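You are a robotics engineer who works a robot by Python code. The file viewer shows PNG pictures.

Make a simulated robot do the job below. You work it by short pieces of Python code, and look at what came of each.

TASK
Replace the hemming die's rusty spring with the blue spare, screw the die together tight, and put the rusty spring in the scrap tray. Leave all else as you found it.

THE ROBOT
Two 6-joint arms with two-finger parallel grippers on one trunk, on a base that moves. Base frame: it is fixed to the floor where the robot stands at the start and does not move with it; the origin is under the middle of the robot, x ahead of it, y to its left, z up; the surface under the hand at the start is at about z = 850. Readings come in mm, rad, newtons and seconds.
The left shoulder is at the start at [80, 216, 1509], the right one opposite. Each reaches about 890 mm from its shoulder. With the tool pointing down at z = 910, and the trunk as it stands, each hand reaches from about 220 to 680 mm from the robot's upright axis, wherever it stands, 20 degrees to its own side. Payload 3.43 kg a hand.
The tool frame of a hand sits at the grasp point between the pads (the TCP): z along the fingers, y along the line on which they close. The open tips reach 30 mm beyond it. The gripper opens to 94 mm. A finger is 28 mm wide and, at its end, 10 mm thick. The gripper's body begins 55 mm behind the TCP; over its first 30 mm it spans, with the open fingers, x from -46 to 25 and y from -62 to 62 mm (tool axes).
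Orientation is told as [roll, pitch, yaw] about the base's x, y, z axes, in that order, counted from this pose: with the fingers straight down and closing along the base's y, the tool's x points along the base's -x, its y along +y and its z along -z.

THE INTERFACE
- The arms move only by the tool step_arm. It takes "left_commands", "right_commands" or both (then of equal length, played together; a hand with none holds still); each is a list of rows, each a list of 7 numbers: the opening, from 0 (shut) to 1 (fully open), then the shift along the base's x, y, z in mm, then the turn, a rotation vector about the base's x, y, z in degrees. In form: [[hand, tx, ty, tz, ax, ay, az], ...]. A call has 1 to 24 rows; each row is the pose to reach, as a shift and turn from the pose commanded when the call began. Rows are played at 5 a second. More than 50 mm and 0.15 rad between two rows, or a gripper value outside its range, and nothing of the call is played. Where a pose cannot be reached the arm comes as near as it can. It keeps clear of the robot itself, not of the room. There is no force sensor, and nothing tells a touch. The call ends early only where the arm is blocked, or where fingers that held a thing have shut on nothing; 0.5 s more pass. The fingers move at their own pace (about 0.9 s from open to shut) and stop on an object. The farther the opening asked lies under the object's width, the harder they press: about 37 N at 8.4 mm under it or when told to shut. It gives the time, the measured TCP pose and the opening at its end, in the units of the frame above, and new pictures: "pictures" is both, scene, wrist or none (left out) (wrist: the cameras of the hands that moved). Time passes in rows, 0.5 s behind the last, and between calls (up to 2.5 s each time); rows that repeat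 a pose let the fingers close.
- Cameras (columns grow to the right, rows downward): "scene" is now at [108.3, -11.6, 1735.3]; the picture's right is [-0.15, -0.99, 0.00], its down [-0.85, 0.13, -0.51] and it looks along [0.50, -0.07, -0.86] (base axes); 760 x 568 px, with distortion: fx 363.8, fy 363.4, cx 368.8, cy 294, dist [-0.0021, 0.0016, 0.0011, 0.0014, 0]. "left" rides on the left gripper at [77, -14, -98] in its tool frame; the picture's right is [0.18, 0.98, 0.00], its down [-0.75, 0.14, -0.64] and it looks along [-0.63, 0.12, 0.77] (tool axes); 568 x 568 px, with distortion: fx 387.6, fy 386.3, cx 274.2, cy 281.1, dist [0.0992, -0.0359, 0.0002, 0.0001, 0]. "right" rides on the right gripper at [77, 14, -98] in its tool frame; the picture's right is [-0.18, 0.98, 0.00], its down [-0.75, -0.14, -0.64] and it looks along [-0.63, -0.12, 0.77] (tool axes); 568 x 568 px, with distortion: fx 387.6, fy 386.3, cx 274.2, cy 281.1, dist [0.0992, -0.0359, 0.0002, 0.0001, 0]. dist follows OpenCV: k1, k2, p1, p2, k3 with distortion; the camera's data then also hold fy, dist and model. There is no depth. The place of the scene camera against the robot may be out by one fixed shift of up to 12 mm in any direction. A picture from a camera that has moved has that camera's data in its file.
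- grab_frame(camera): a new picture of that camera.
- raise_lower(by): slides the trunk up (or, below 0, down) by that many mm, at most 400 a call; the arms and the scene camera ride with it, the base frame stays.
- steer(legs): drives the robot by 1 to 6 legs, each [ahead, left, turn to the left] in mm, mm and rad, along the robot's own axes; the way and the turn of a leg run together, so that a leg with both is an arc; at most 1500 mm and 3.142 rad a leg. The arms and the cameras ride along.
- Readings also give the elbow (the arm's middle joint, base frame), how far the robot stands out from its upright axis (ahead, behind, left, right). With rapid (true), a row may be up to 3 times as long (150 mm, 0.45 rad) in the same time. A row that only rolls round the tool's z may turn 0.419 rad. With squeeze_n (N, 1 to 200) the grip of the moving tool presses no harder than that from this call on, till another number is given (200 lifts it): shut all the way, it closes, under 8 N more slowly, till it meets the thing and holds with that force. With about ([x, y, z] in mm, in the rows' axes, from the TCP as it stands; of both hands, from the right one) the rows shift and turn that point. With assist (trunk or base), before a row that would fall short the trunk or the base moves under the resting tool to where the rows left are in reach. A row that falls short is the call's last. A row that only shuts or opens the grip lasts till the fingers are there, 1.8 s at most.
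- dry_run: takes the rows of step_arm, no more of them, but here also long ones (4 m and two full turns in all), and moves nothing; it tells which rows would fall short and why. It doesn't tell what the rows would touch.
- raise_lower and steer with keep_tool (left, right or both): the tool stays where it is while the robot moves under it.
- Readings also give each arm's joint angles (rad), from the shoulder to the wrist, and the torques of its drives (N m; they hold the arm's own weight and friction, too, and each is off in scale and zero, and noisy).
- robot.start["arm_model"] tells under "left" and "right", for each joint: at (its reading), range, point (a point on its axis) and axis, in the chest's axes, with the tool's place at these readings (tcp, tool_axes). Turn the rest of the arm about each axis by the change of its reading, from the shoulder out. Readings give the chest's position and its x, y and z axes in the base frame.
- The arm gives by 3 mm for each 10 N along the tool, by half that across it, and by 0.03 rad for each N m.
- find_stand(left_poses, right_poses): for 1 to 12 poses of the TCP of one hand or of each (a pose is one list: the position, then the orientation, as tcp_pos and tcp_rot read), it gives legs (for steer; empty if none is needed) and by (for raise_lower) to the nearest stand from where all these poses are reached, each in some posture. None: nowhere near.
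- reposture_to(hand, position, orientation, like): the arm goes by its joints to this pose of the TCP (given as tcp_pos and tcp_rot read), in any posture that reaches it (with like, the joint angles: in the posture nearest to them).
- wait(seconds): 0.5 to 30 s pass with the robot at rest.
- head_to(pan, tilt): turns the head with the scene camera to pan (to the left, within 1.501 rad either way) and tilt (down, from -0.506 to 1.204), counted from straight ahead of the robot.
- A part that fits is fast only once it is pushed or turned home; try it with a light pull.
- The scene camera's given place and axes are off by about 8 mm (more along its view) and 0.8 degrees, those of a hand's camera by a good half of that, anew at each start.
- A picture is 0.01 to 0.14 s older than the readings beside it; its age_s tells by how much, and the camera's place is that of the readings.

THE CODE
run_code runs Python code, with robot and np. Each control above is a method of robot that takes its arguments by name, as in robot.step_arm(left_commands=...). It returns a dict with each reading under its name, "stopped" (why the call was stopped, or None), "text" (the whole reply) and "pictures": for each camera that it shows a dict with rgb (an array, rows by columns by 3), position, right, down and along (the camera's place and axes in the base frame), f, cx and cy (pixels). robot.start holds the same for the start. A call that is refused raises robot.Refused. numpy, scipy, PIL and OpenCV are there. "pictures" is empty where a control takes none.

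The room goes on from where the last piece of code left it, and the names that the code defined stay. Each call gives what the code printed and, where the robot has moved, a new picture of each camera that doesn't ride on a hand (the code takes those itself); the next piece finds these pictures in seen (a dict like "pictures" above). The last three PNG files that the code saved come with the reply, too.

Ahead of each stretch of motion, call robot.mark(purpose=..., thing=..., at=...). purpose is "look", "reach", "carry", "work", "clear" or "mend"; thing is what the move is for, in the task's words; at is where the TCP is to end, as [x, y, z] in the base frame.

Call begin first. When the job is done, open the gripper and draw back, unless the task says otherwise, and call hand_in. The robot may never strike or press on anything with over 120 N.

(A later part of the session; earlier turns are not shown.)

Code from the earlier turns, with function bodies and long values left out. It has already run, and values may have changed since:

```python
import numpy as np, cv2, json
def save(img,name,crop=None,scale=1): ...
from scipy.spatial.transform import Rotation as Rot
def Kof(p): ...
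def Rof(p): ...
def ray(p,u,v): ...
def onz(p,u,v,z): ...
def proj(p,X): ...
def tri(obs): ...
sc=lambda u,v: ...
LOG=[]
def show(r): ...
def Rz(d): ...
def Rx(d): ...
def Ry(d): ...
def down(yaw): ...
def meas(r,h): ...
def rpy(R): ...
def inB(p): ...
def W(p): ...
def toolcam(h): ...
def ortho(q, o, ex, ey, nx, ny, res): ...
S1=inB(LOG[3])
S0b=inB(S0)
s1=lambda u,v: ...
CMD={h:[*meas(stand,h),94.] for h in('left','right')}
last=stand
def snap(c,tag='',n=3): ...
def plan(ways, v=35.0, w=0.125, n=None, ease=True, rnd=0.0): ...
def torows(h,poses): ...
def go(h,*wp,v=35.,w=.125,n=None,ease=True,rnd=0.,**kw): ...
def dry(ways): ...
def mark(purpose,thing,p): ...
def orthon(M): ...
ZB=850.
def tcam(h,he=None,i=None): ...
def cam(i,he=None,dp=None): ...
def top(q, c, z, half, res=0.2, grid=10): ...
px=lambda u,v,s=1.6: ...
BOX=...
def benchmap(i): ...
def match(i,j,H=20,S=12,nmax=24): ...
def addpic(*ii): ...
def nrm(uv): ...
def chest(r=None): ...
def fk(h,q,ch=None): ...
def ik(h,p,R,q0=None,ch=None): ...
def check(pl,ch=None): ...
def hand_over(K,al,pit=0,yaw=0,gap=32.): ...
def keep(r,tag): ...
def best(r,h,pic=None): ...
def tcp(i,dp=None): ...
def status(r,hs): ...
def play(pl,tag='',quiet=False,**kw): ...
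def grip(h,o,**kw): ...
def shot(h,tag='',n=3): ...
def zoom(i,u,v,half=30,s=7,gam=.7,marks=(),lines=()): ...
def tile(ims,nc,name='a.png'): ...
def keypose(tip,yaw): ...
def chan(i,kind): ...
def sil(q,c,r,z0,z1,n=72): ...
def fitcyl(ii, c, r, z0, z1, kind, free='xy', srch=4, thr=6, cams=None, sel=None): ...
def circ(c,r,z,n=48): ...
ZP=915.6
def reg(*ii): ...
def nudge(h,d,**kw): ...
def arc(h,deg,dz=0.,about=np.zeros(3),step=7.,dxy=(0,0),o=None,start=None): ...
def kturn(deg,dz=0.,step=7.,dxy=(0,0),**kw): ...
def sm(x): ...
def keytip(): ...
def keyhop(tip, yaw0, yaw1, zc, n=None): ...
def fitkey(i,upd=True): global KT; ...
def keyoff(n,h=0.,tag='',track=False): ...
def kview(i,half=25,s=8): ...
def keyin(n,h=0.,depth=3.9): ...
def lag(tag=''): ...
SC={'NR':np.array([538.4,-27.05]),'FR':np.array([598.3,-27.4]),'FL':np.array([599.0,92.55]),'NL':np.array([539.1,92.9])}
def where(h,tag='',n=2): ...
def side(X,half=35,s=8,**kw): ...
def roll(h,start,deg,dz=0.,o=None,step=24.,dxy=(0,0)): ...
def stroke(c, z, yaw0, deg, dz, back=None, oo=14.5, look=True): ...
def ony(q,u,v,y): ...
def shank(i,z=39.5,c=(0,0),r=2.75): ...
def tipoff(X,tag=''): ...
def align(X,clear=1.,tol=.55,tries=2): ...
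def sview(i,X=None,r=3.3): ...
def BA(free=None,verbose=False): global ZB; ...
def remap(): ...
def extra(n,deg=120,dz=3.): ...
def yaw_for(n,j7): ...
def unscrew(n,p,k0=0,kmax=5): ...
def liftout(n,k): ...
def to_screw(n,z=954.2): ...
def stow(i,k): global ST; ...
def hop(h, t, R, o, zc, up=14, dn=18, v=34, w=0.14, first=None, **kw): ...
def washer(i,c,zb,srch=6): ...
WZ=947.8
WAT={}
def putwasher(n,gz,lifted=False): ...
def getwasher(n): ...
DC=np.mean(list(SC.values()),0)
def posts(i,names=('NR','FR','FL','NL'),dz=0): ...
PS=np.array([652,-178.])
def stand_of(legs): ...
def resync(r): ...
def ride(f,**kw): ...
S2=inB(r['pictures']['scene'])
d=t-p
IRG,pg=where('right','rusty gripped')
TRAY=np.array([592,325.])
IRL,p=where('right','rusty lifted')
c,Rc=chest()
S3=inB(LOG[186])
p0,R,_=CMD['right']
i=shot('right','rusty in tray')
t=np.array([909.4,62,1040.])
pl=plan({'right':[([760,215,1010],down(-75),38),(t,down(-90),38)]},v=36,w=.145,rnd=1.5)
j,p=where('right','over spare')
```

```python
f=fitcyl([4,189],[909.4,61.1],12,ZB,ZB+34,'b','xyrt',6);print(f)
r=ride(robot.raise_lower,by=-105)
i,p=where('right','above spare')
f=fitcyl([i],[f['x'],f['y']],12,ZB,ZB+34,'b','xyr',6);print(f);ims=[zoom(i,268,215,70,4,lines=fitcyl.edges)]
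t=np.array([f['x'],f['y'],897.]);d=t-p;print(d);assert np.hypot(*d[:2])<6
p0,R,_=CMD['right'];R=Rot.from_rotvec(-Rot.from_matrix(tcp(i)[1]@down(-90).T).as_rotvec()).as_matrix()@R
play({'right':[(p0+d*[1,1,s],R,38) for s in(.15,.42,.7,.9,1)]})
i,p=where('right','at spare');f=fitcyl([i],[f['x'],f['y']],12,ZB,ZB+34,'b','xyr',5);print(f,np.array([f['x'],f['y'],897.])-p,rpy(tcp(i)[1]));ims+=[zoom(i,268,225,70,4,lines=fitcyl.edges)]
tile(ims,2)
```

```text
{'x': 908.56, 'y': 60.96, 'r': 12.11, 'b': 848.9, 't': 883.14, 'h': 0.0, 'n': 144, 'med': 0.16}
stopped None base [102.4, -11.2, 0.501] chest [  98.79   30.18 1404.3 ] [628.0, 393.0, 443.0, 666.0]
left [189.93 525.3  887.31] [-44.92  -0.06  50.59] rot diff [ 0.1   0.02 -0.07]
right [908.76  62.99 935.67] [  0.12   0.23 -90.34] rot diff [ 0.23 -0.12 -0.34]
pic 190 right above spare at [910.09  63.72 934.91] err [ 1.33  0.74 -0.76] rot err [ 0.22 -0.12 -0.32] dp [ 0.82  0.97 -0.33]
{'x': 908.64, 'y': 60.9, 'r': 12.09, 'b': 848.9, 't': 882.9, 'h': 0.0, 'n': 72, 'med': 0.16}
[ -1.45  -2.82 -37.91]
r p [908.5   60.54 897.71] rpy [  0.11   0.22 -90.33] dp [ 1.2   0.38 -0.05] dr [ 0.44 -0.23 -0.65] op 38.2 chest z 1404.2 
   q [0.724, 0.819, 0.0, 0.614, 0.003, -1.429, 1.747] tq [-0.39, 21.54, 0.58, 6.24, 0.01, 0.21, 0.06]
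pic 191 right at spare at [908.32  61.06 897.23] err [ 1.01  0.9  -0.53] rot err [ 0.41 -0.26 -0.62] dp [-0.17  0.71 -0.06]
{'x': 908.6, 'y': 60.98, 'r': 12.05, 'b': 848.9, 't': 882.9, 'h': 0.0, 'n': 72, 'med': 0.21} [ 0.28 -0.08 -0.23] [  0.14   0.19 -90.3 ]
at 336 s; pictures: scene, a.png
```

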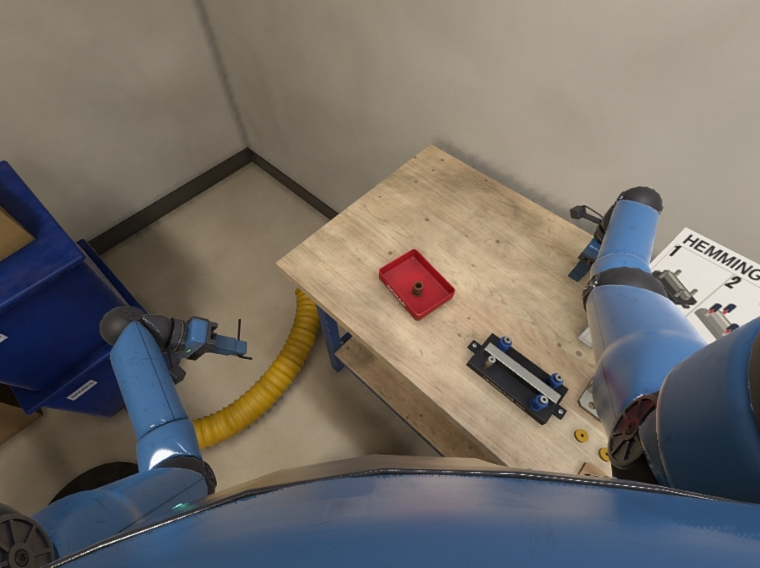

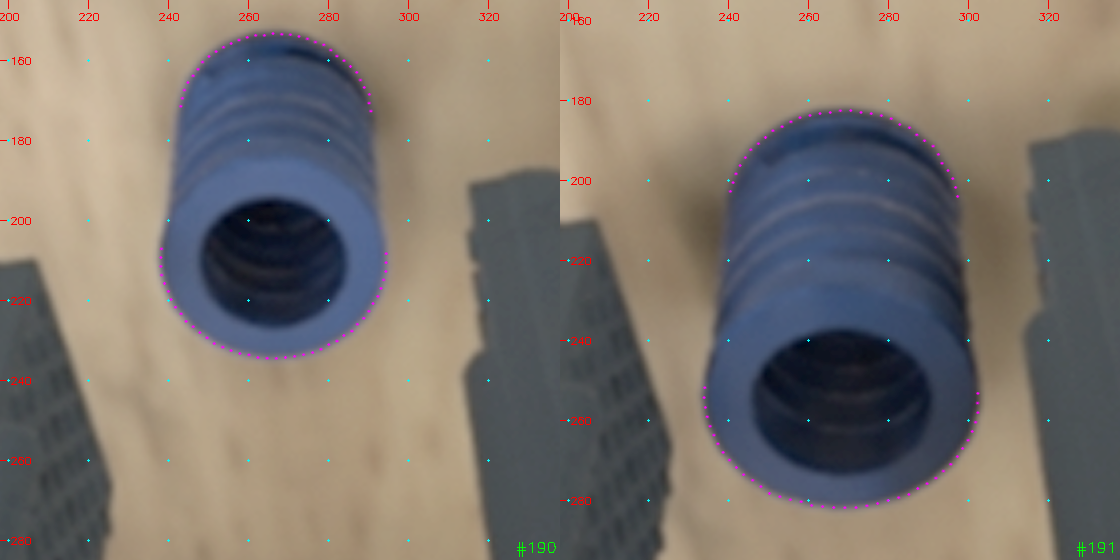

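```python
grip('right',0);ISG,pg=where('right','spare gripped');assert 20<last['right_opening']<26
SB=pg[2]-ZB
def springpose(i):
    tc=[tcam('right')]
    b=fitcyl(i,(0,0),12.07,SB,SB-34.1,'b','xy',4,cams=tc,sel=lambda e,far:(~far)&(e[:,0]>.45));e=fitcyl.edges
    t=fitcyl(i,(0,0),8,SB-34.1,SB-34.1,'dark','xyr',4,thr=3,cams=tc,sel=lambda e,far:e[:,1]<.8);springpose.e=e+fitcyl.edges
    print('bottom',b['x'],b['y'],b['med'],'top',t['x'],t['y'],t['r'],t['med']);return np.array([b['x'],b['y'],SB])
springpose(ISG)
mark('carry','blue spare spring',[*SC['NL'],919])
r=ride(robot.raise_lower,by=105)
i=shot('right','spare lifted');ST=springpose(i);ims=[zoom(i,268,225,70,4,lines=springpose.e)]
CMD['right'][1]=best(r,'right')[1]
R=down(0);t=np.r_[SC['NL'],ZP+9]-R@ST
pl=plan({'right':[([790,88,1000],down(-80),0),(t+[0,0,22],R,0),(t+[0,0,4],R,0),(t,R,0)]},v=34,w=.14,rnd=.5);assert check(pl);play(pl)
X=np.r_[SC['NL']+[-.15,-.15],ZP];i,d=tipoff(X);print(rpy(tcp(i)[1]))
ims+=[zoom(i,268,215,70,4,lines=[proj(cam(i),circ(X,7.5,870.7,24)),proj(cam(i),circ(X,7.5,ZP,24))])];tile(ims,2)
```

```text
r p [908.64  60.86 897.23] rpy [  0.16   0.18 -89.79] dp [ 1.33  0.7  -0.53] dr [ 0.4  -0.28 -0.11] op 23.5 chest z 1404.2 
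   q [0.723, 0.822, 0.0, 0.607, 0.003, -1.426, 1.738] tq [-0.19, 21.18, 0.25, 6.71, -0.04, 0.14, 0.12]
pic 192 right spare gripped at [908.63  61.42 896.59] err [ 1.32  1.26 -1.17] rot err [ 0.37 -0.25 -0.1 ] dp [-0.1   0.19 -0.04]
bottom -0.61 -0.32 0.1 top -0.42 -0.15 8.09 0.09
stopped None base [102.3, -11.2, 0.501] chest [  98.76   31.8  1509.4 ] [625.0, 393.0, 442.0, 667.0]
left [190.07 526.32 991.21] [-44.94   0.03  50.61] rot diff [ 0.02  0.07 -0.05]
right [ 908.42   61.59 1001.99] [  0.04   0.17 -89.79] rot diff [ 0.39 -0.16 -0.11]
pic 193 right spare lifted
bottom -0.49 -0.23 0.1 top -0.41 -0.17 8.07 0.08
check right 16 rows, min margin (0.15, 4) end q [ 0.35 -0.27  0.    2.04 -0.   -1.77  0.55]
r p [536.38  96.2  973.19] rpy [ 0.01  0.06 -0.18] dp [-1.34  2.82  0.9 ] dr [ 0.01  0.06 -0.18] op 23.5 chest z 1509.5 
   q [0.337, -0.265, 0.0, 2.044, 0.0, -1.778, 0.562] tq [-0.26, 4.81, 0.42, 7.64, -0.08, -0.07, 0.02]
pic 194 right  at [536.21  95.77 973.07] err [-1.51  2.39  0.78] rot err [-0.01  0.08 -0.16] dp [ 0.   -0.18 -0.18]
   tip-target [-1.43  2.52  9.78]
[-0.01  0.08 -0.16]
at 342 s; pictures: scene, a.png
```

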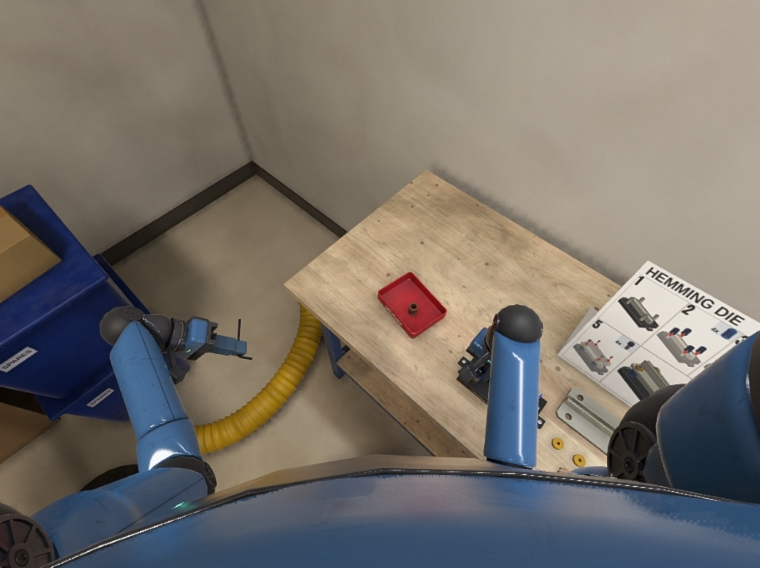

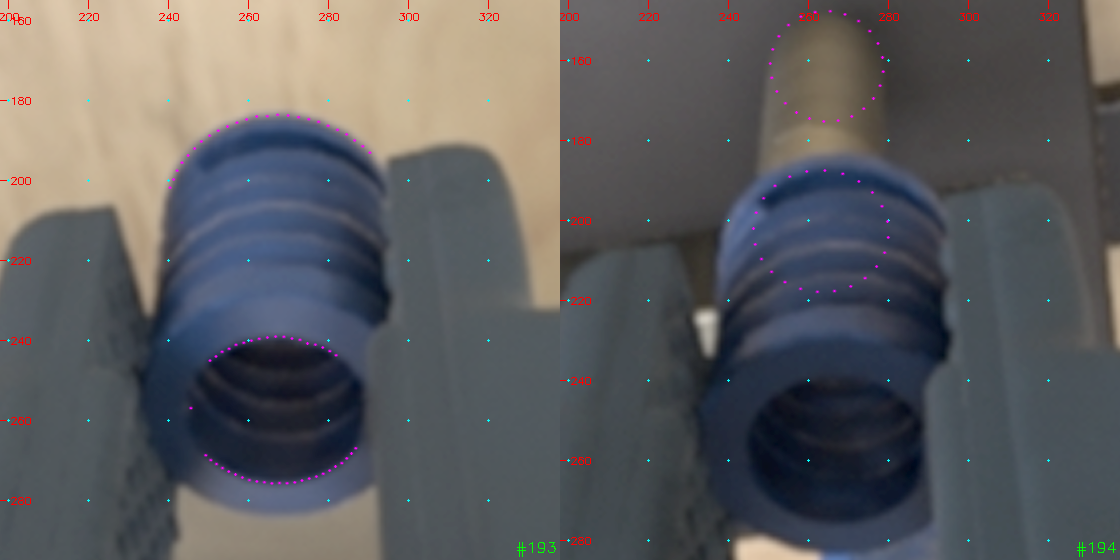

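```python
ii,d=align(X,clear=1.2,tol=.5,tries=3)
p0,R,_=CMD['right'];c=p0+np.r_[-.6*d[:2],-d[2]]
play({'right':[(c+[0,0,z],R,0) for z in(.2,-1.8,-4.)]});i,d=tipoff(X);ii.append(i);springpose(i)
tile([zoom(i,268,215,70,3,lines=[proj(cam(i),circ(X,7.5,870.7,24))]) for i in ii],3)
```

```text
pic 195 right  at [536.16  95.75 973.08] err [-1.56  2.37  0.79] rot err [-0.01  0.08 -0.18] dp [-0.04 -0.19 -0.17]
   tip-target [-1.48  2.52  9.79]
pic 196 right  at [537.59  91.98 963.97] err [-1.46  0.86  0.27] rot err [ 0.05  0.1  -0.31] dp [0.87 0.61 0.23]
   tip-target [-0.07 -1.21  0.68]
pic 197 right  at [538.    92.42 964.46] err [-1.11  0.21  0.25] rot err [-0.02  0.05 -0.3 ] dp [ 0.32 -0.23 -0.07]
   tip-target [ 0.39 -0.83  1.18]
pic 198 right  at [538.35  92.67 964.32] err [-0.41 -0.28  0.07] rot err [-0.01  0.06 -0.28] dp [ 0.39 -0.18 -0.33]
   tip-target [ 0.73 -0.56  1.03]
r p [537.91  92.71 960.45] rpy [ 0.    0.07 -0.27] dp [-0.41 -0.58  1.24] dr [ 0.    0.07 -0.27] op 23.5 chest z 1509.5 
   q [0.347, -0.267, 0.0, 2.002, 0.0, -1.735, 0.553] tq [-0.95, 3.87, 0.34, 6.6, 0.08, 0.19, 0.05]
pic 199 right  at [538.08  93.56 959.46] err [-0.24  0.27  0.24] rot err [ 0.03  0.08 -0.26] dp [ 0.63  0.24 -0.09]
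   tip-target [ 0.44  0.35 -3.83]
bottom -0.25 -0.44 0.22 top -0.38 -0.17 8.1 0.19
at 345 s; pictures: scene, a.png
```

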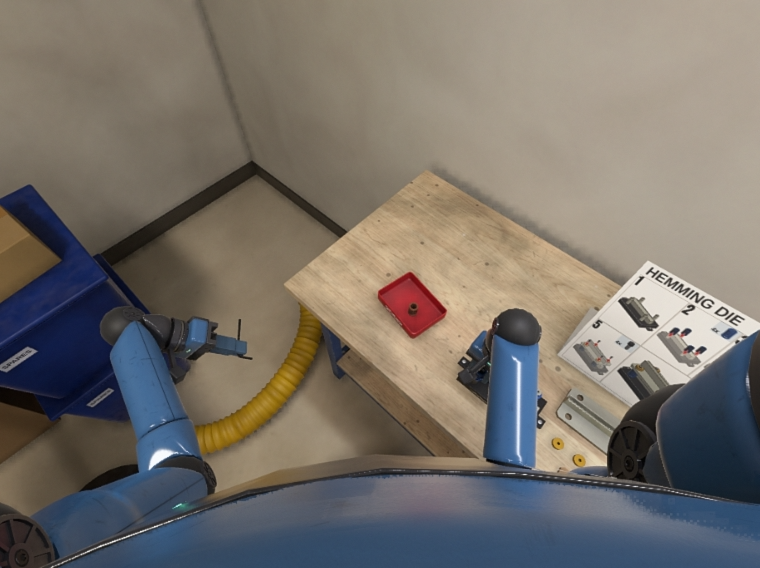

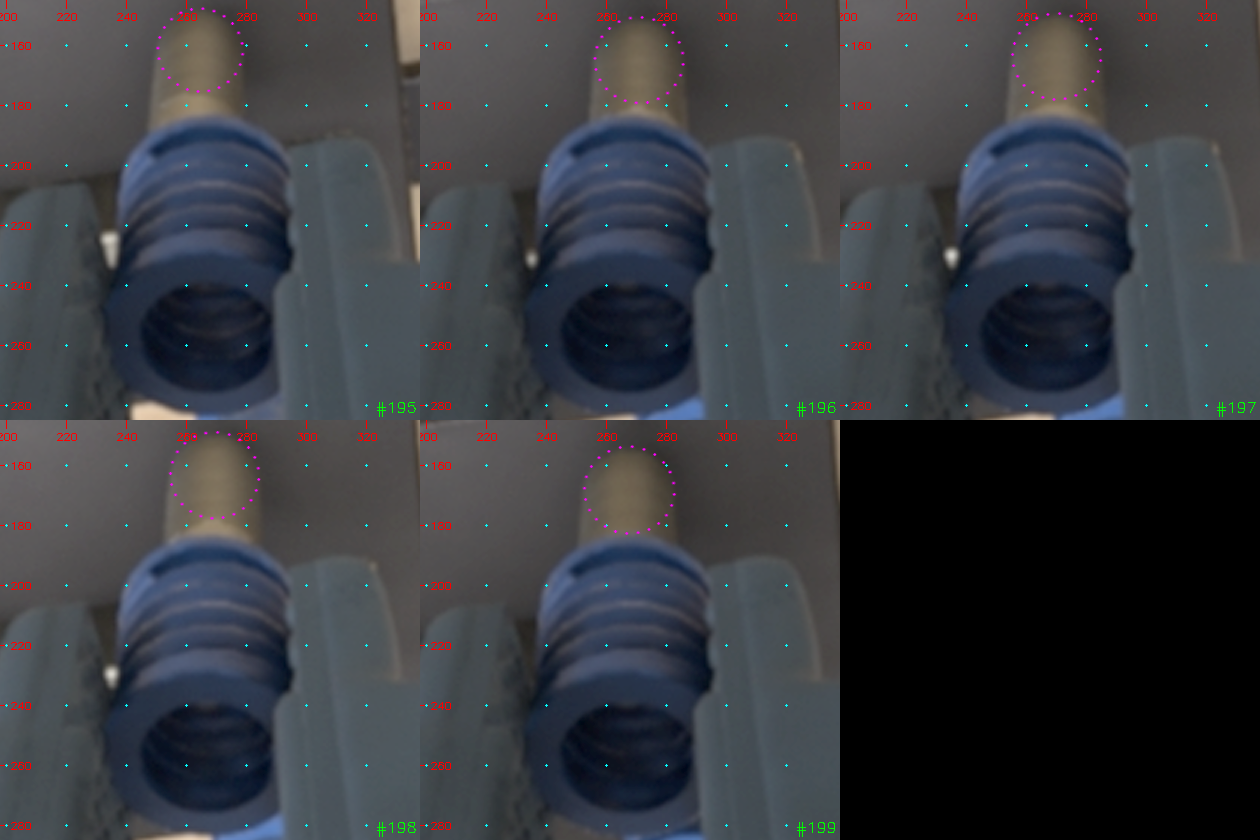

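```python
p0,R,_=CMD['right'];dz=-44.9-d[2]
play({'right':[(p0+[-.3,-.2,z],R,0) for z in(-5,-14,-24,-33,dz+2.5,dz,dz-2.2)]});i,d=tipoff(X);posts(i,('NL',))
assert d[2]<-43.8
p0=CMD['right'][0].copy();mark('clear','blue spare spring',p0+[0,0,65])
play({'right':[(p0,R,36)]+[(p0+[0,0,z],R,36) for z in(8,28,50,65)]},quiet=True)
j,p=where('right','spare on post');posts(j,('NL','FL'))
for n in('NL','FL'): print(n,fitcyl([j],SC[n],12.07,870.7,904.8,'b','t',4,sel=lambda e,far:far))
tile([zoom(i,268,235,100,3),zoom(j,268,215,100,3)],2)
```

```text
r p [537.38  92.42 919.36] rpy [ 0.01 -0.02 -0.29] dp [-0.64 -0.67  3.41] dr [ 0.01 -0.02 -0.29] op 23.5 chest z 1509.8 
   q [0.349, -0.267, 0.0, 1.871, 0.0, -1.604, 0.552] tq [-0.62, 2.7, 0.55, 4.76, 0.13, 0.28, -0.03]
pic 200 right  at [537.6   93.02 918.36] err [-0.42 -0.07  2.41] rot err [ 0.01 -0.04 -0.29] dp [ 0.47  0.18 -0.23]
   tip-target [  0.06  -0.21 -44.93]
NL [-0.23 -0.22] 2.89 72 0.05
pic 201 right spare on post at [536.8   93.44 979.82] err [-1.22  0.35 -1.13] rot err [-0.01 -0.08 -0.28] dp [ 0.63 -0.64  0.36]
NL [ 0.01 -0.18] 2.92 72 0.09
FL [-0.18 -0.03] 2.72 72 0.0
NL {'x': 538.21, 'y': 93.15, 'r': 12.07, 'b': 870.7, 't': 906.52, 'h': 0.0, 'n': 23, 'med': 0.49}
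FL {'x': 598.26, 'y': 92.79, 'r': 12.07, 'b': 870.7, 't': 905.24, 'h': 0.0, 'n': 22, 'med': 0.2}
at 348 s; pictures: scene, a.png
```

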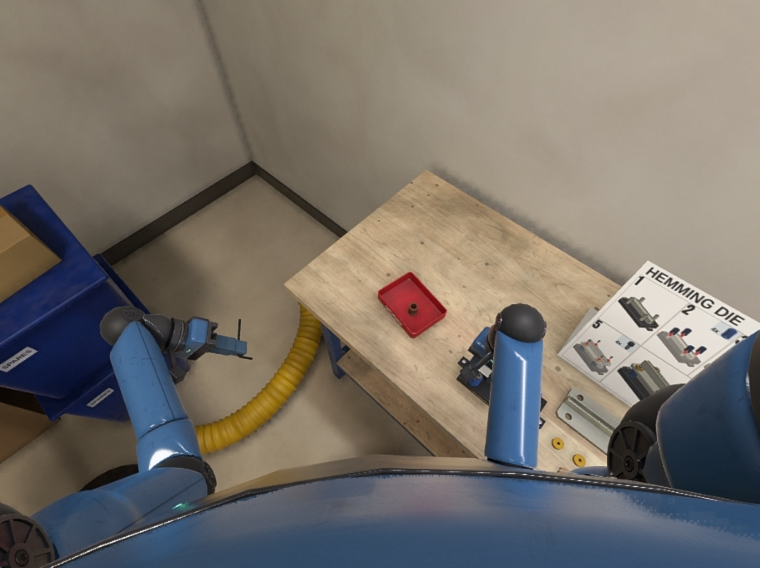

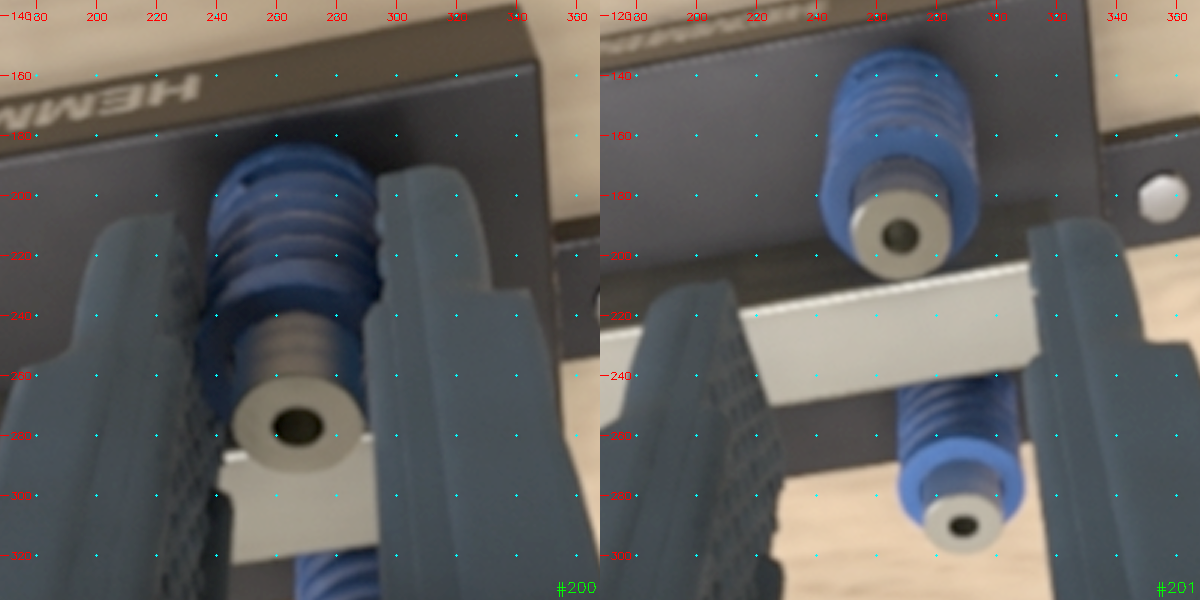

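```python
mark('reach','upper die',[*PS,893])
r=ride(robot.steer,legs=[[-20,10,np.radians(-50.3)]])
for h in CMD: CMD[h][1]=best(r,h)[1]
j=shot('left','four blue');reg(j);LP=j
for n in SC: print(n,fitcyl([j],SC[n],12.07,870.7,904.8,'b','t',4,sel=lambda e,far:far))
save(zoom(j,160,115,115,4),'b.png')
t=np.array([653,-177.5,930.])
pl=plan({'right':[(t+[-10,-4,22],down(84),34),(t,down(90),34)]},v=40,w=.28,rnd=.6);assert check(pl);play(pl,rapid=True)
i,p=where('right','over plate')
def plateholes(i,c,yaw,z,names=('NR','FR'),cams=None):
    out={};plateholes.e=[]
    for n in names:
        g=np.array(c)+Rz(yaw)[:2,:2]@[30 if n[0]=='F' else -30,60 if n[1]=='L' else -60]
        f=fitcyl(i,g,8,z,z,'dark','xyr',7,thr=3,cams=cams);plateholes.e+=fitcyl.edges;print(n,f['x'],f['y'],f['r'],f['n'],f['med']);out[n]=np.array([f['x'],f['y']])
    return out
H=plateholes(i,t[:2],0,ZB+10.7)
save(zoom(i,284,200,200,2,gam=1,lines=plateholes.e),'a.png')
```

```text
stopped None base [84.0, -3.3, -0.37] chest [  77.25   31.18 1508.8 ] [492.0, 410.0, 443.0, 354.0]
left [515.3  278.77 991.85] [-44.86  -0.03   0.63] rot diff [ 0.14 -0.03 -0.05]
right [ 406.85 -264.52  980.02] [ -0.01  -0.   -50.33] rot diff [-0.01  0.   -0.35]
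pic 203 left four blue
NR {'x': 537.81, 'y': -27.02, 'r': 12.07, 'b': 870.7, 't': 904.68, 'h': 0.0, 'n': 22, 'med': 0.1}
FR {'x': 597.86, 'y': -27.38, 'r': 12.07, 'b': 870.7, 't': 904.77, 'h': 0.0, 'n': 21, 'med': 0.11}
FL {'x': 598.26, 'y': 92.79, 'r': 12.07, 'b': 870.7, 't': 904.81, 'h': 0.0, 'n': 22, 'med': 0.05}
NL {'x': 538.21, 'y': 93.15, 'r': 12.07, 'b': 870.7, 't': 905.24, 'h': 0.0, 'n': 22, 'med': 0.36}
check right 10 rows, min margin (0.21, 4) end q [ 0.01  0.4   0.    1.11  0.   -1.51 -1.56]
r p [ 652.24 -177.67  929.66] rpy [-0.01  0.21 90.23] dp [-0.76 -0.17 -0.34] dr [-0.21 -0.01  0.23] op 35.8 chest z 1509.2 
   q [0.01, 0.403, 0.0, 1.108, -0.003, -1.511, -1.562] tq [-0.27, 15.04, 0.41, 6.5, 0.08, 0.2, 0.07]
no bench match 204
pic 204 right over plate at [ 651.97 -177.39  929.43] err [-1.03  0.11 -0.57] rot err [-0.13  0.01  0.22] dp [0. 0. 0.]
NR 622.49 -236.81 7.73 45 0.09
FR 682.36 -236.9 7.72 72 0.09
at 354 s; pictures: scene, b.png, a.png
```

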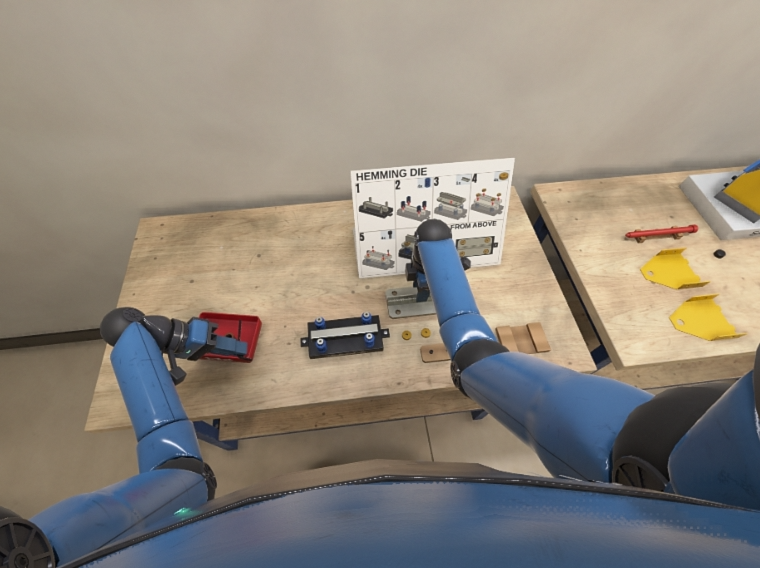

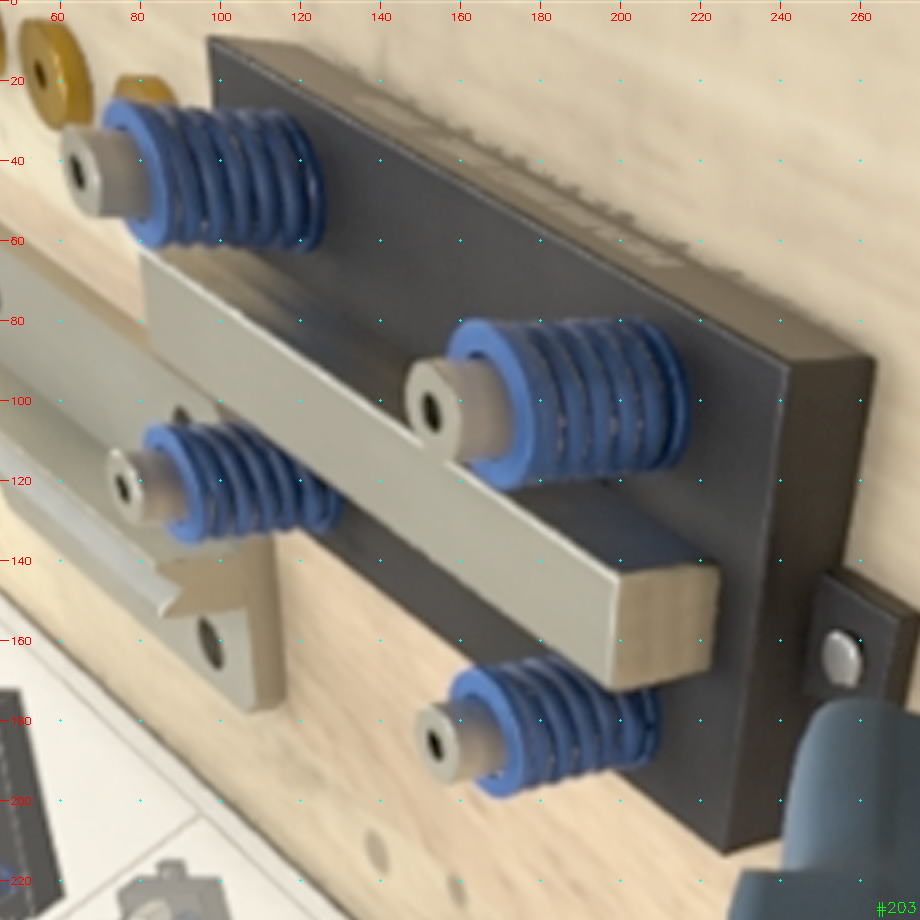

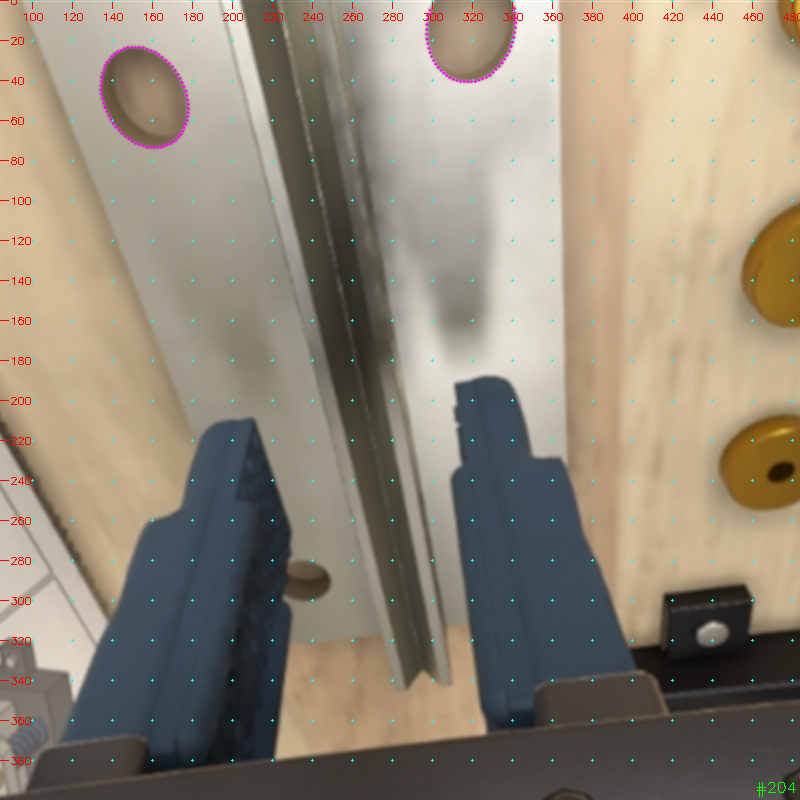

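```python
t=np.array([652.5,-177.4,892.8]);d=t-p;p0,R,_=CMD['right'];R=Rz(-.25)@R
play({'right':[(p0+d*[1,1,s],R,30) for s in(.15,.42,.72,.92,1)]+[(p0+d,R,0)]})
i0=shot('right','plate gripped 2');pg=tcp(i0)[0];assert 14<last['right_opening']<17
def inhand(i,z=33.):
    o={};inhand.e=[]
    for n,g in(('NR',(59.3,30)),('FR',(59.3,-30))):
        f=fitcyl(i,g,7.73,z,z,'dark','xyr',6,thr=3,cams=[tcam('right')]);inhand.e+=fitcyl.edges;o[n]=np.array([f['x'],f['y'],z]);print(n,o[n],f['r'],f['n'],f['med'])
    print('spacing',np.linalg.norm(o['NR']-o['FR']));return o
inhand(177);inhand(i0)
mark('carry','upper die',[*DC,948.5])
a=CMD['right'][0].copy();t=np.r_[DC+[0,-.6],968.]
pl=plan({'right':[(a+[0,0,30],None,None),(np.r_[(a+(t-a)*.12)[:2],985],None,None),(t+[0,0,17],None,None),(t+[0,0,3],None,None)]},v=24,rnd=.6)
pl['right']=[(a+[0,0,3],R,0)]+pl['right']+[(t+[0,0,.7],R,0),(t,R,0)];assert check(pl)
print([x[0].round(0).tolist() for x in pl['right']])
play(pl);i,p=where('right','plate over posts');e=posts(i,('NR','FR'));inhand(i)
j=shot('left');tile([zoom(i,240,140,140,3,gam=1,lines=e+inhand.e),zoom(j,140,140,140,3)],2)
```

```text
r p [ 653.21 -177.24  893.78] rpy [-0.    0.14 89.88] dp [-0.32  0.27  0.42] dr [-0.14 -0.    0.13] op 15.8 chest z 1509.3 
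   q [0.01, 0.436, 0.0, 0.941, -0.003, -1.377, -1.555] tq [1.15, 16.02, 0.89, 6.32, -0.53, 0.26, 0.0]
pic 205 right plate gripped 2
NR [58.81 29.82 33.  ] 7.71 60 0.1
FR [ 58.85 -29.93  33.  ] 7.71 72 0.09
spacing 59.750013389119836
NR [59.51 29.53 33.  ] 7.65 57 0.09
FR [ 59.37 -29.71  33.  ] 7.66 72 0.09
spacing 59.24016542853337
check right 17 rows, min margin (0.27, 4) end q [-0.46  0.29  0.    1.39  0.   -1.69 -1.08]
[[654.0, -178.0, 896.0], [654.0, -178.0, 907.0], [652.0, -174.0, 930.0], [649.0, -166.0, 952.0], [645.0, -157.0, 973.0], [639.0, -142.0, 985.0], [630.0, -120.0, 985.0], [621.0, -98.0, 985.0], [612.0, -75.0, 985.0], [603.0, -53.0, 985.0], [594.0, -31.0, 985.0], [585.0, -9.0, 985.0], [576.0, 13.0, 985.0], [569.0, 31.0, 980.0], [568.0, 32.0, 971.0], [568.0, 32.0, 969.0], [568.0, 32.0, 968.0]]
r p [566.3   31.5  968.65] rpy [ 0.23  0.19 89.71] dp [-1.74 -0.79  0.65] dr [-0.19  0.23 -0.04] op 15.8 chest z 1509.1 
   q [-0.466, 0.286, 0.0, 1.408, -0.002, -1.698, -1.077] tq [-0.61, 21.3, 0.42, 12.01, -0.07, 0.15, -0.03]
pic 206 right plate over posts at [567.33  32.13 968.39] err [-0.7  -0.16  0.39] rot err [-0.16  0.13 -0.05] dp [ 0.77  0.72 -0.35]
NR [-0.12 -0.18] 3.09 50 0.12
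FR [-0.24 -0.04] 3.0 65 0.1
NR [59.45 29.56 33.  ] 7.67 38 0.11
FR [ 59.38 -29.66  33.  ] 7.63 62 0.1
spacing 59.22004137114394
pic 207 left
at 360 s; pictures: scene, a.png
```

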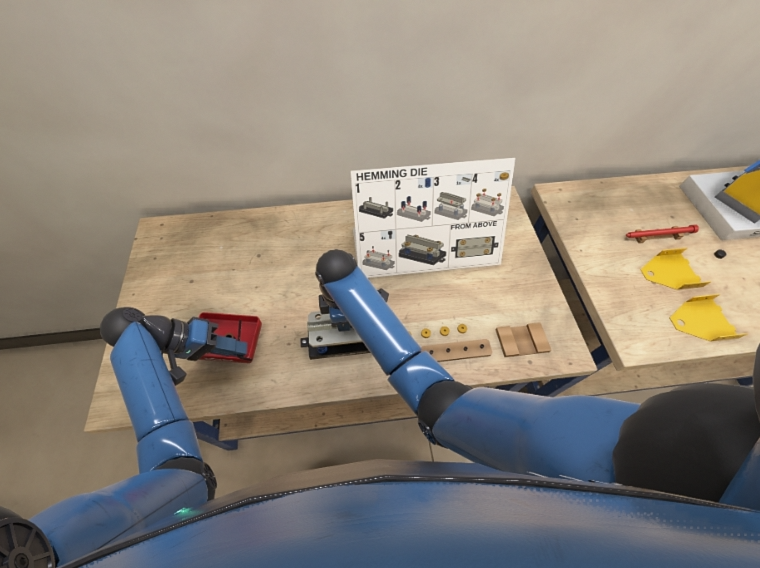

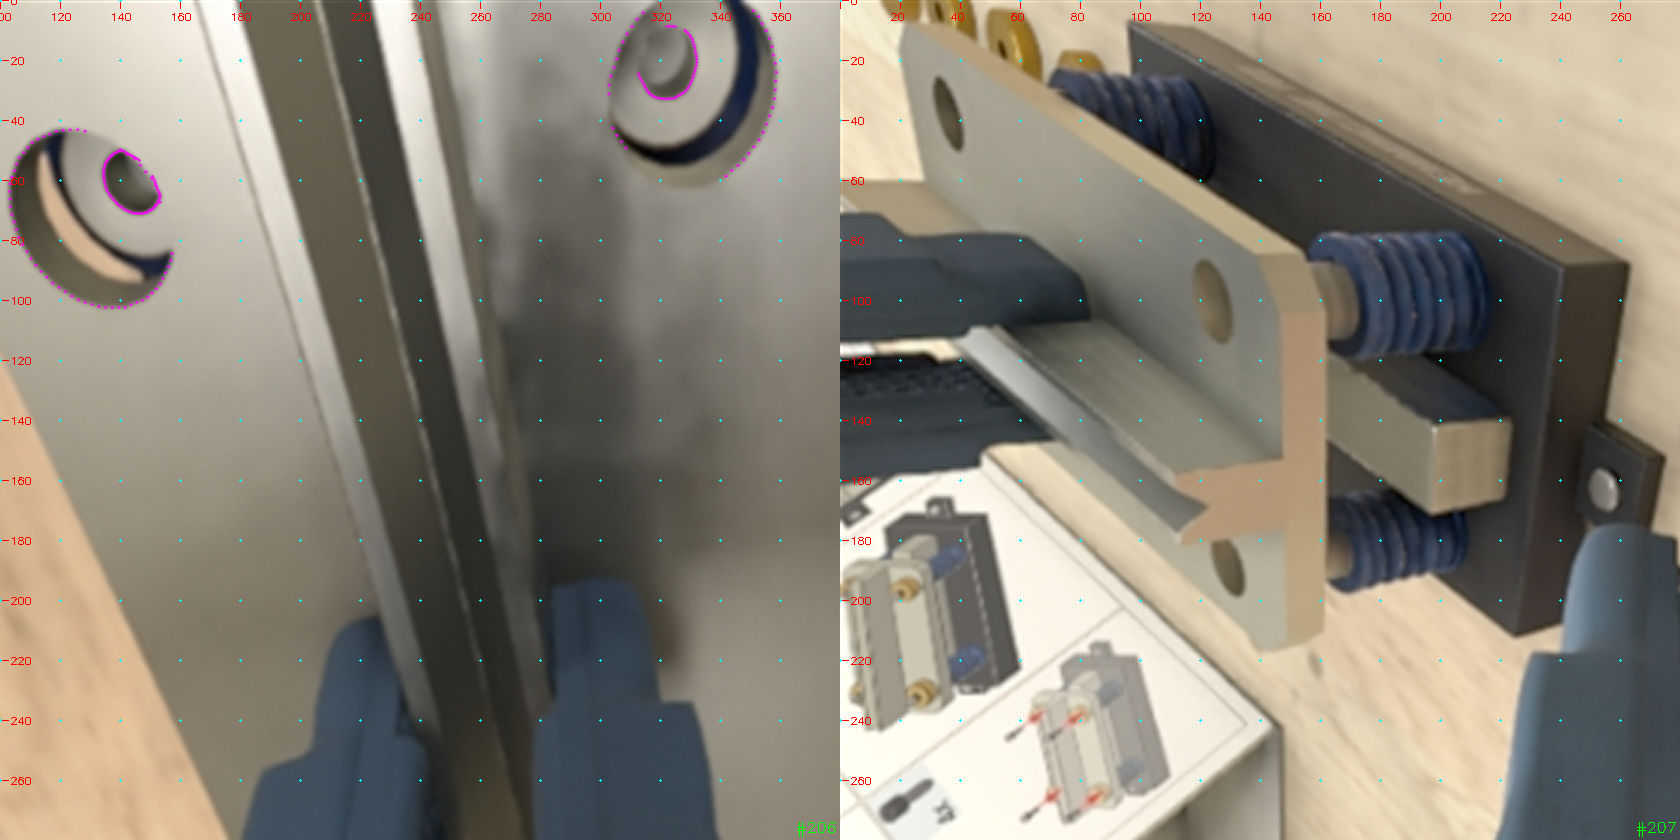

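```python
PZ=34.4
HH=inhand(205,PZ)
def plateoff():
    i,p=where('right','plate');p,R=tcp(i);D={}
    for n in('NR','FR'):
        f=fitcyl(i,SC[n],3,ZP,ZP,'dark','xyr',4,thr=3);D[n]=p+R@(HH[n]+[0,0,10.7])-[f['x'],f['y'],ZP]
    yaw=np.degrees((D['FR'][1]-D['NR'][1])/60);d=(D['NR']+D['FR'])/2
    print('   ',D,'yaw by holes',yaw.round(2),'hand rpy',rpy(R));return i,d,yaw
i,d,yw=plateoff()
p0,R,_=CMD['right'];R=Rz(.1)@R
play({'right':[(p0+np.r_[-.9*d[:2],(1.6-d[2])*s],R,0) for s in(.45,.85,1)]},quiet=True)
i,d,yw=plateoff();j=shot('left');tile([zoom(i,240,140,140,3,gam=1),zoom(j,140,140,140,3)],2)
```

```text
NR [59.29 29.67 34.4 ] 7.74 57 0.1
FR [ 59.15 -30.21  34.4 ] 7.74 72 0.09
spacing 59.880163660430995
pic 208 right plate at [567.35  32.15 968.38] err [-0.69 -0.14  0.38] rot err [-0.17  0.13 -0.05] dp [ 0.78  0.74 -0.36]
    {'NR': array([-0.45,  0.06,  7.92]), 'FR': array([-0.49,  0.11,  7.79])} yaw by holes 0.04 hand rpy [ 0.13  0.17 89.7 ]
pic 209 right plate at [566.94  32.12 962.02] err [-1.51 -0.09  0.28] rot err [-0.13  0.19 -0.13] dp [0.3  0.66 0.35]
    {'NR': array([-1.08,  0.12,  1.56]), 'FR': array([-0.93,  0.21,  1.36])} yaw by holes 0.08 hand rpy [ 0.19  0.13 89.72]
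pic 210 left
at 361 s; pictures: scene, a.png
```

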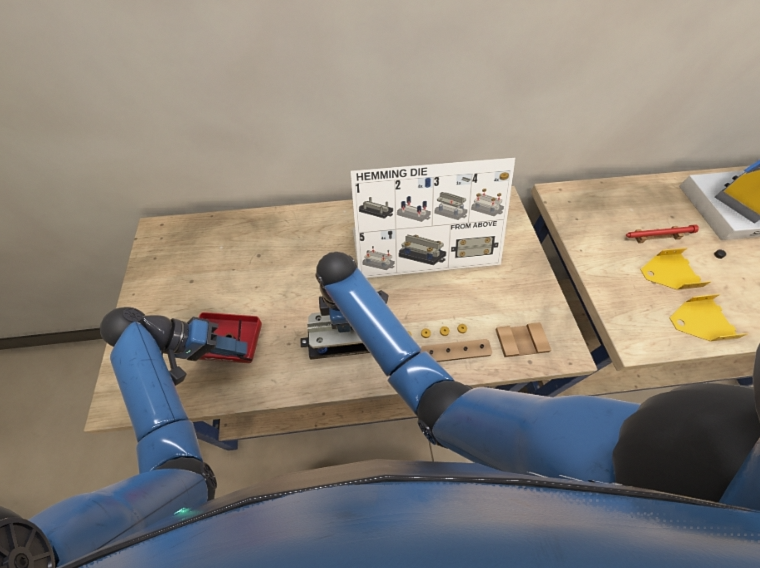

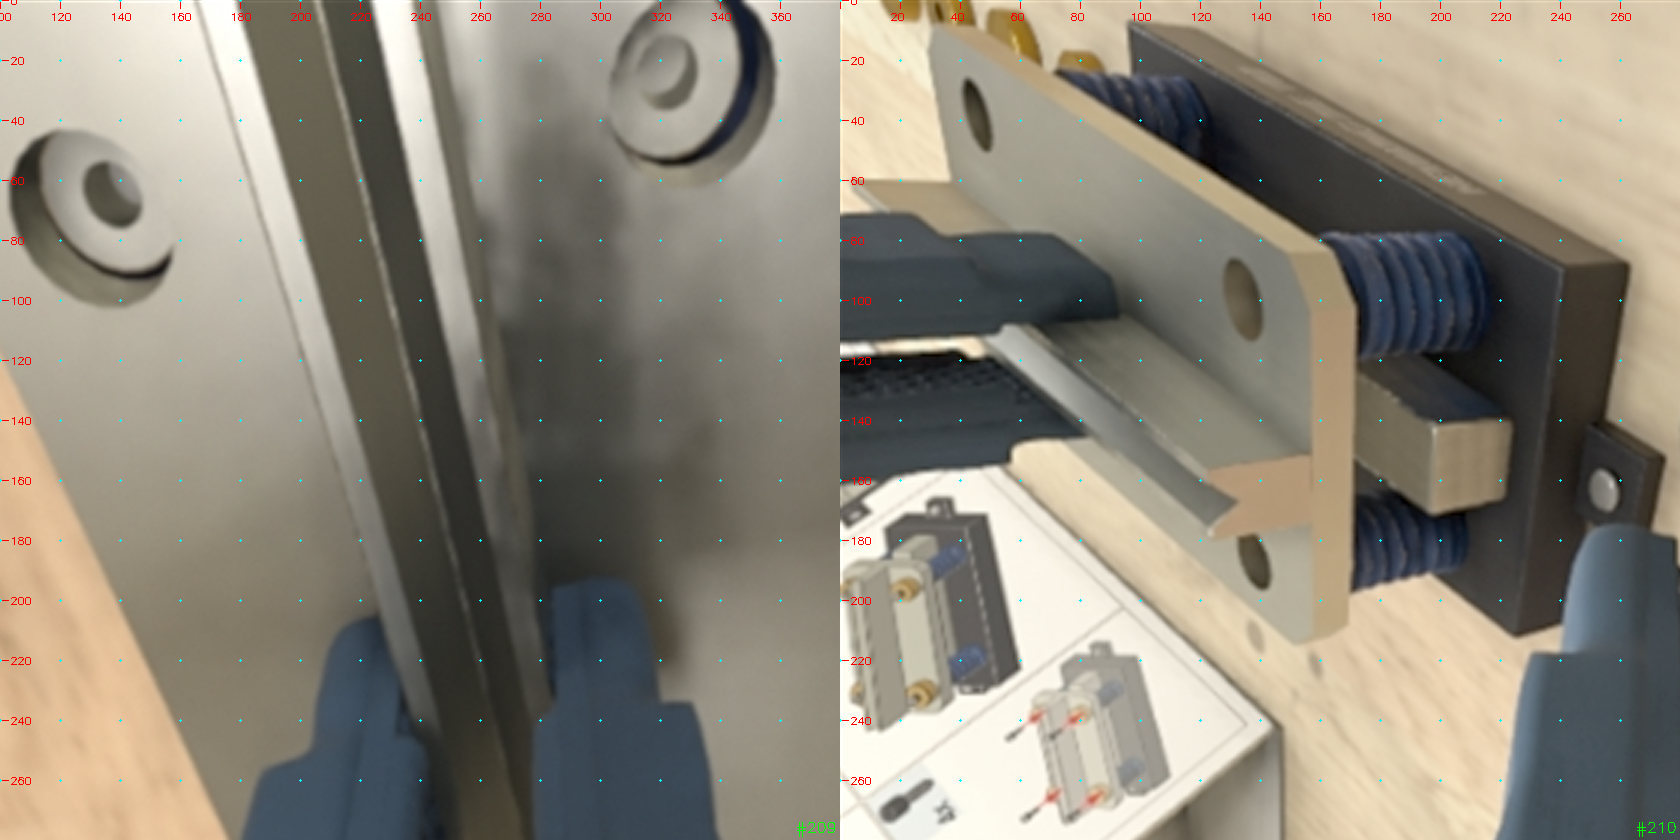

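```python
nudge('right',[1.0,-.15,-.9],n=1,quiet=True);i,d,yw=plateoff()
if np.hypot(*d[:2])>.55:
    nudge('right',np.r_[-.8*d[:2],0],n=1,quiet=True);i,d,yw=plateoff()
p0,R,_=CMD['right'];c=p0+np.r_[-.6*d[:2],-d[2]]
play({'right':[(c+[0,0,z],R,0) for z in(0,-1.5,-3.2)]})
i,d,yw=plateoff();j=shot('left');tile([zoom(i,240,140,140,3,gam=1),zoom(j,140,140,140,3)],2)
```

```text
pic 211 right plate at [568.21  31.93 961.02] err [-1.25 -0.13  0.17] rot err [-0.21  0.19 -0.15] dp [-0.31 -0.42 -0.33]
    {'NR': array([ 0.34, -0.27,  0.63]), 'FR': array([ 0.39, -0.2 ,  0.44])} yaw by holes 0.07 hand rpy [ 0.19  0.21 89.7 ]
r p [569.08  32.39 958.2 ] rpy [ 0.28  0.27 89.71] dp [-0.16  0.19  1.09] dr [-0.27  0.28 -0.14] op 15.8 chest z 1509.1 
   q [-0.466, 0.297, 0.0, 1.36, -0.002, -1.662, -1.077] tq [-0.67, 22.41, 0.93, 13.04, 0.02, 0.47, 0.02]
pic 212 right plate at [568.54  32.42 957.24] err [-0.69  0.23  0.13] rot err [-0.28  0.29 -0.15] dp [-0.26 -0.05 -0.5 ]
    {'NR': array([ 0.4 ,  0.22, -3.03]), 'FR': array([ 0.5 ,  0.29, -3.33])} yaw by holes 0.07 hand rpy [ 0.29  0.28 89.7 ]
pic 213 left
at 363 s; pictures: scene, a.png
```

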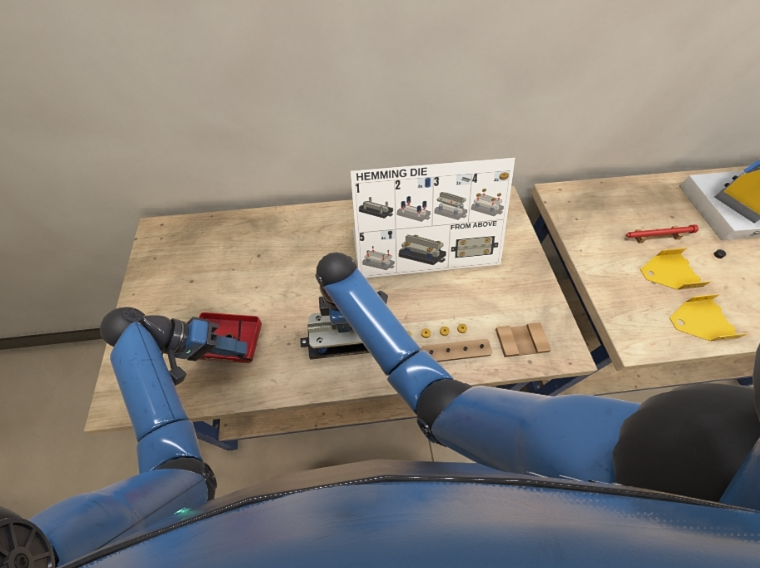

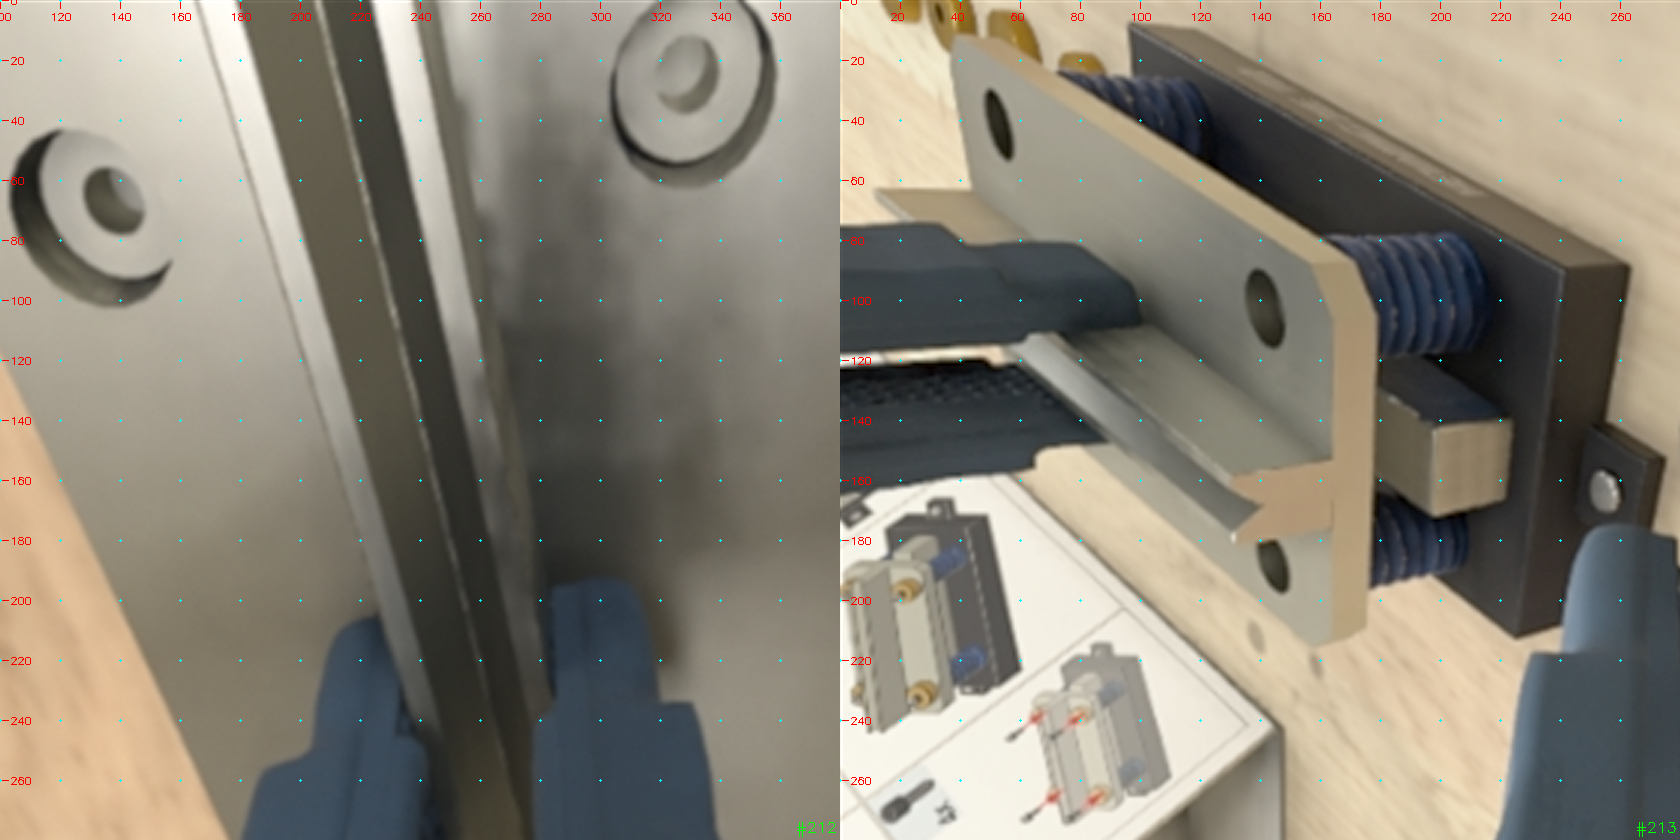

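```python
p0,R,_=CMD['right']
play({'right':[(p0+[-.4,-.2,z],R,0) for z in(-2.5,-5.5,-8,-10.5)]});i,d,yw=plateoff();assert d[2]<-10
del BOX['plate']
def pickwasher(n,first):
    z=WZ-(ZP-ZB);t=np.r_[WAT[n],z+.3];mark('reach','washer',t)
    hop('right',t,down(0),35,984,up=26,dn=18,first=first,quiet=True)
    i,p=where('right','at washer');c=washer(i,WAT[n],ZB);e=washer.e
    d=np.r_[c,z]-p;print('d',d);assert np.linalg.norm(d)<4.5
    p0=CMD['right'][0]+.7*d;R=CMD['right'][1]
    play({'right':[(p0,R,32),(p0,R,0)]},quiet=True);i0,pg=where('right','washer gripped');print('op',last['right_opening']);assert 20<last['right_opening']<25
    del BOX['w'+n]
    return [zoom(i,268,225,60,4,gam=.6,lines=e),zoom(i0,268,225,60,4,gam=.6)],i0,pg[2]-ZB
ims,i0,wb=pickwasher('NR',32)
j=shot('left','plate on');save(zoom(j,140,115,115,4),'b.png');tile(ims,2)
```

```text
r p [568.39  32.55 949.9 ] rpy [ 0.11  0.17 89.71] dp [-0.45  0.55  3.29] dr [-0.17  0.11 -0.14] op 15.8 chest z 1509.7 
   q [-0.466, 0.293, 0.0, 1.339, -0.002, -1.634, -1.077] tq [-0.52, 19.85, 0.96, 11.0, 0.1, 0.44, -0.12]
pic 214 right plate at [568.36  32.22 949.52] err [-0.48  0.22  2.91] rot err [-0.14  0.14 -0.16] dp [ 0.09 -0.08 -0.16]
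    {'NR': array([  0.35,   0.22, -10.96]), 'FR': array([  0.49,   0.27, -11.11])} yaw by holes 0.05 hand rpy [ 0.14  0.14 89.69]
check right 19 rows, min margin (0.22, 4) end q [-0.11  0.13  0.    1.34 -0.   -1.47  0.14]
pic 215 right at washer at [ 553.77 -130.01  881.63] err [-1.   -1.16  0.23] rot err [0.07 0.08 0.14] dp [1.61 0.27 0.29]
washer rim 555.13 -128.96 72 0.15 hole 555.33 -129.07 3.19 72 0.1
d [ 1.56  0.94 -0.53]
pic 216 right washer gripped at [ 554.37 -129.04  880.91] err [-1.5  -0.84 -0.12] rot err [0.11 0.   0.18] dp [ 0.03  0.59 -0.33]
op 22.5
pic 217 left plate on
at 370 s; pictures: scene, b.png, a.png
```

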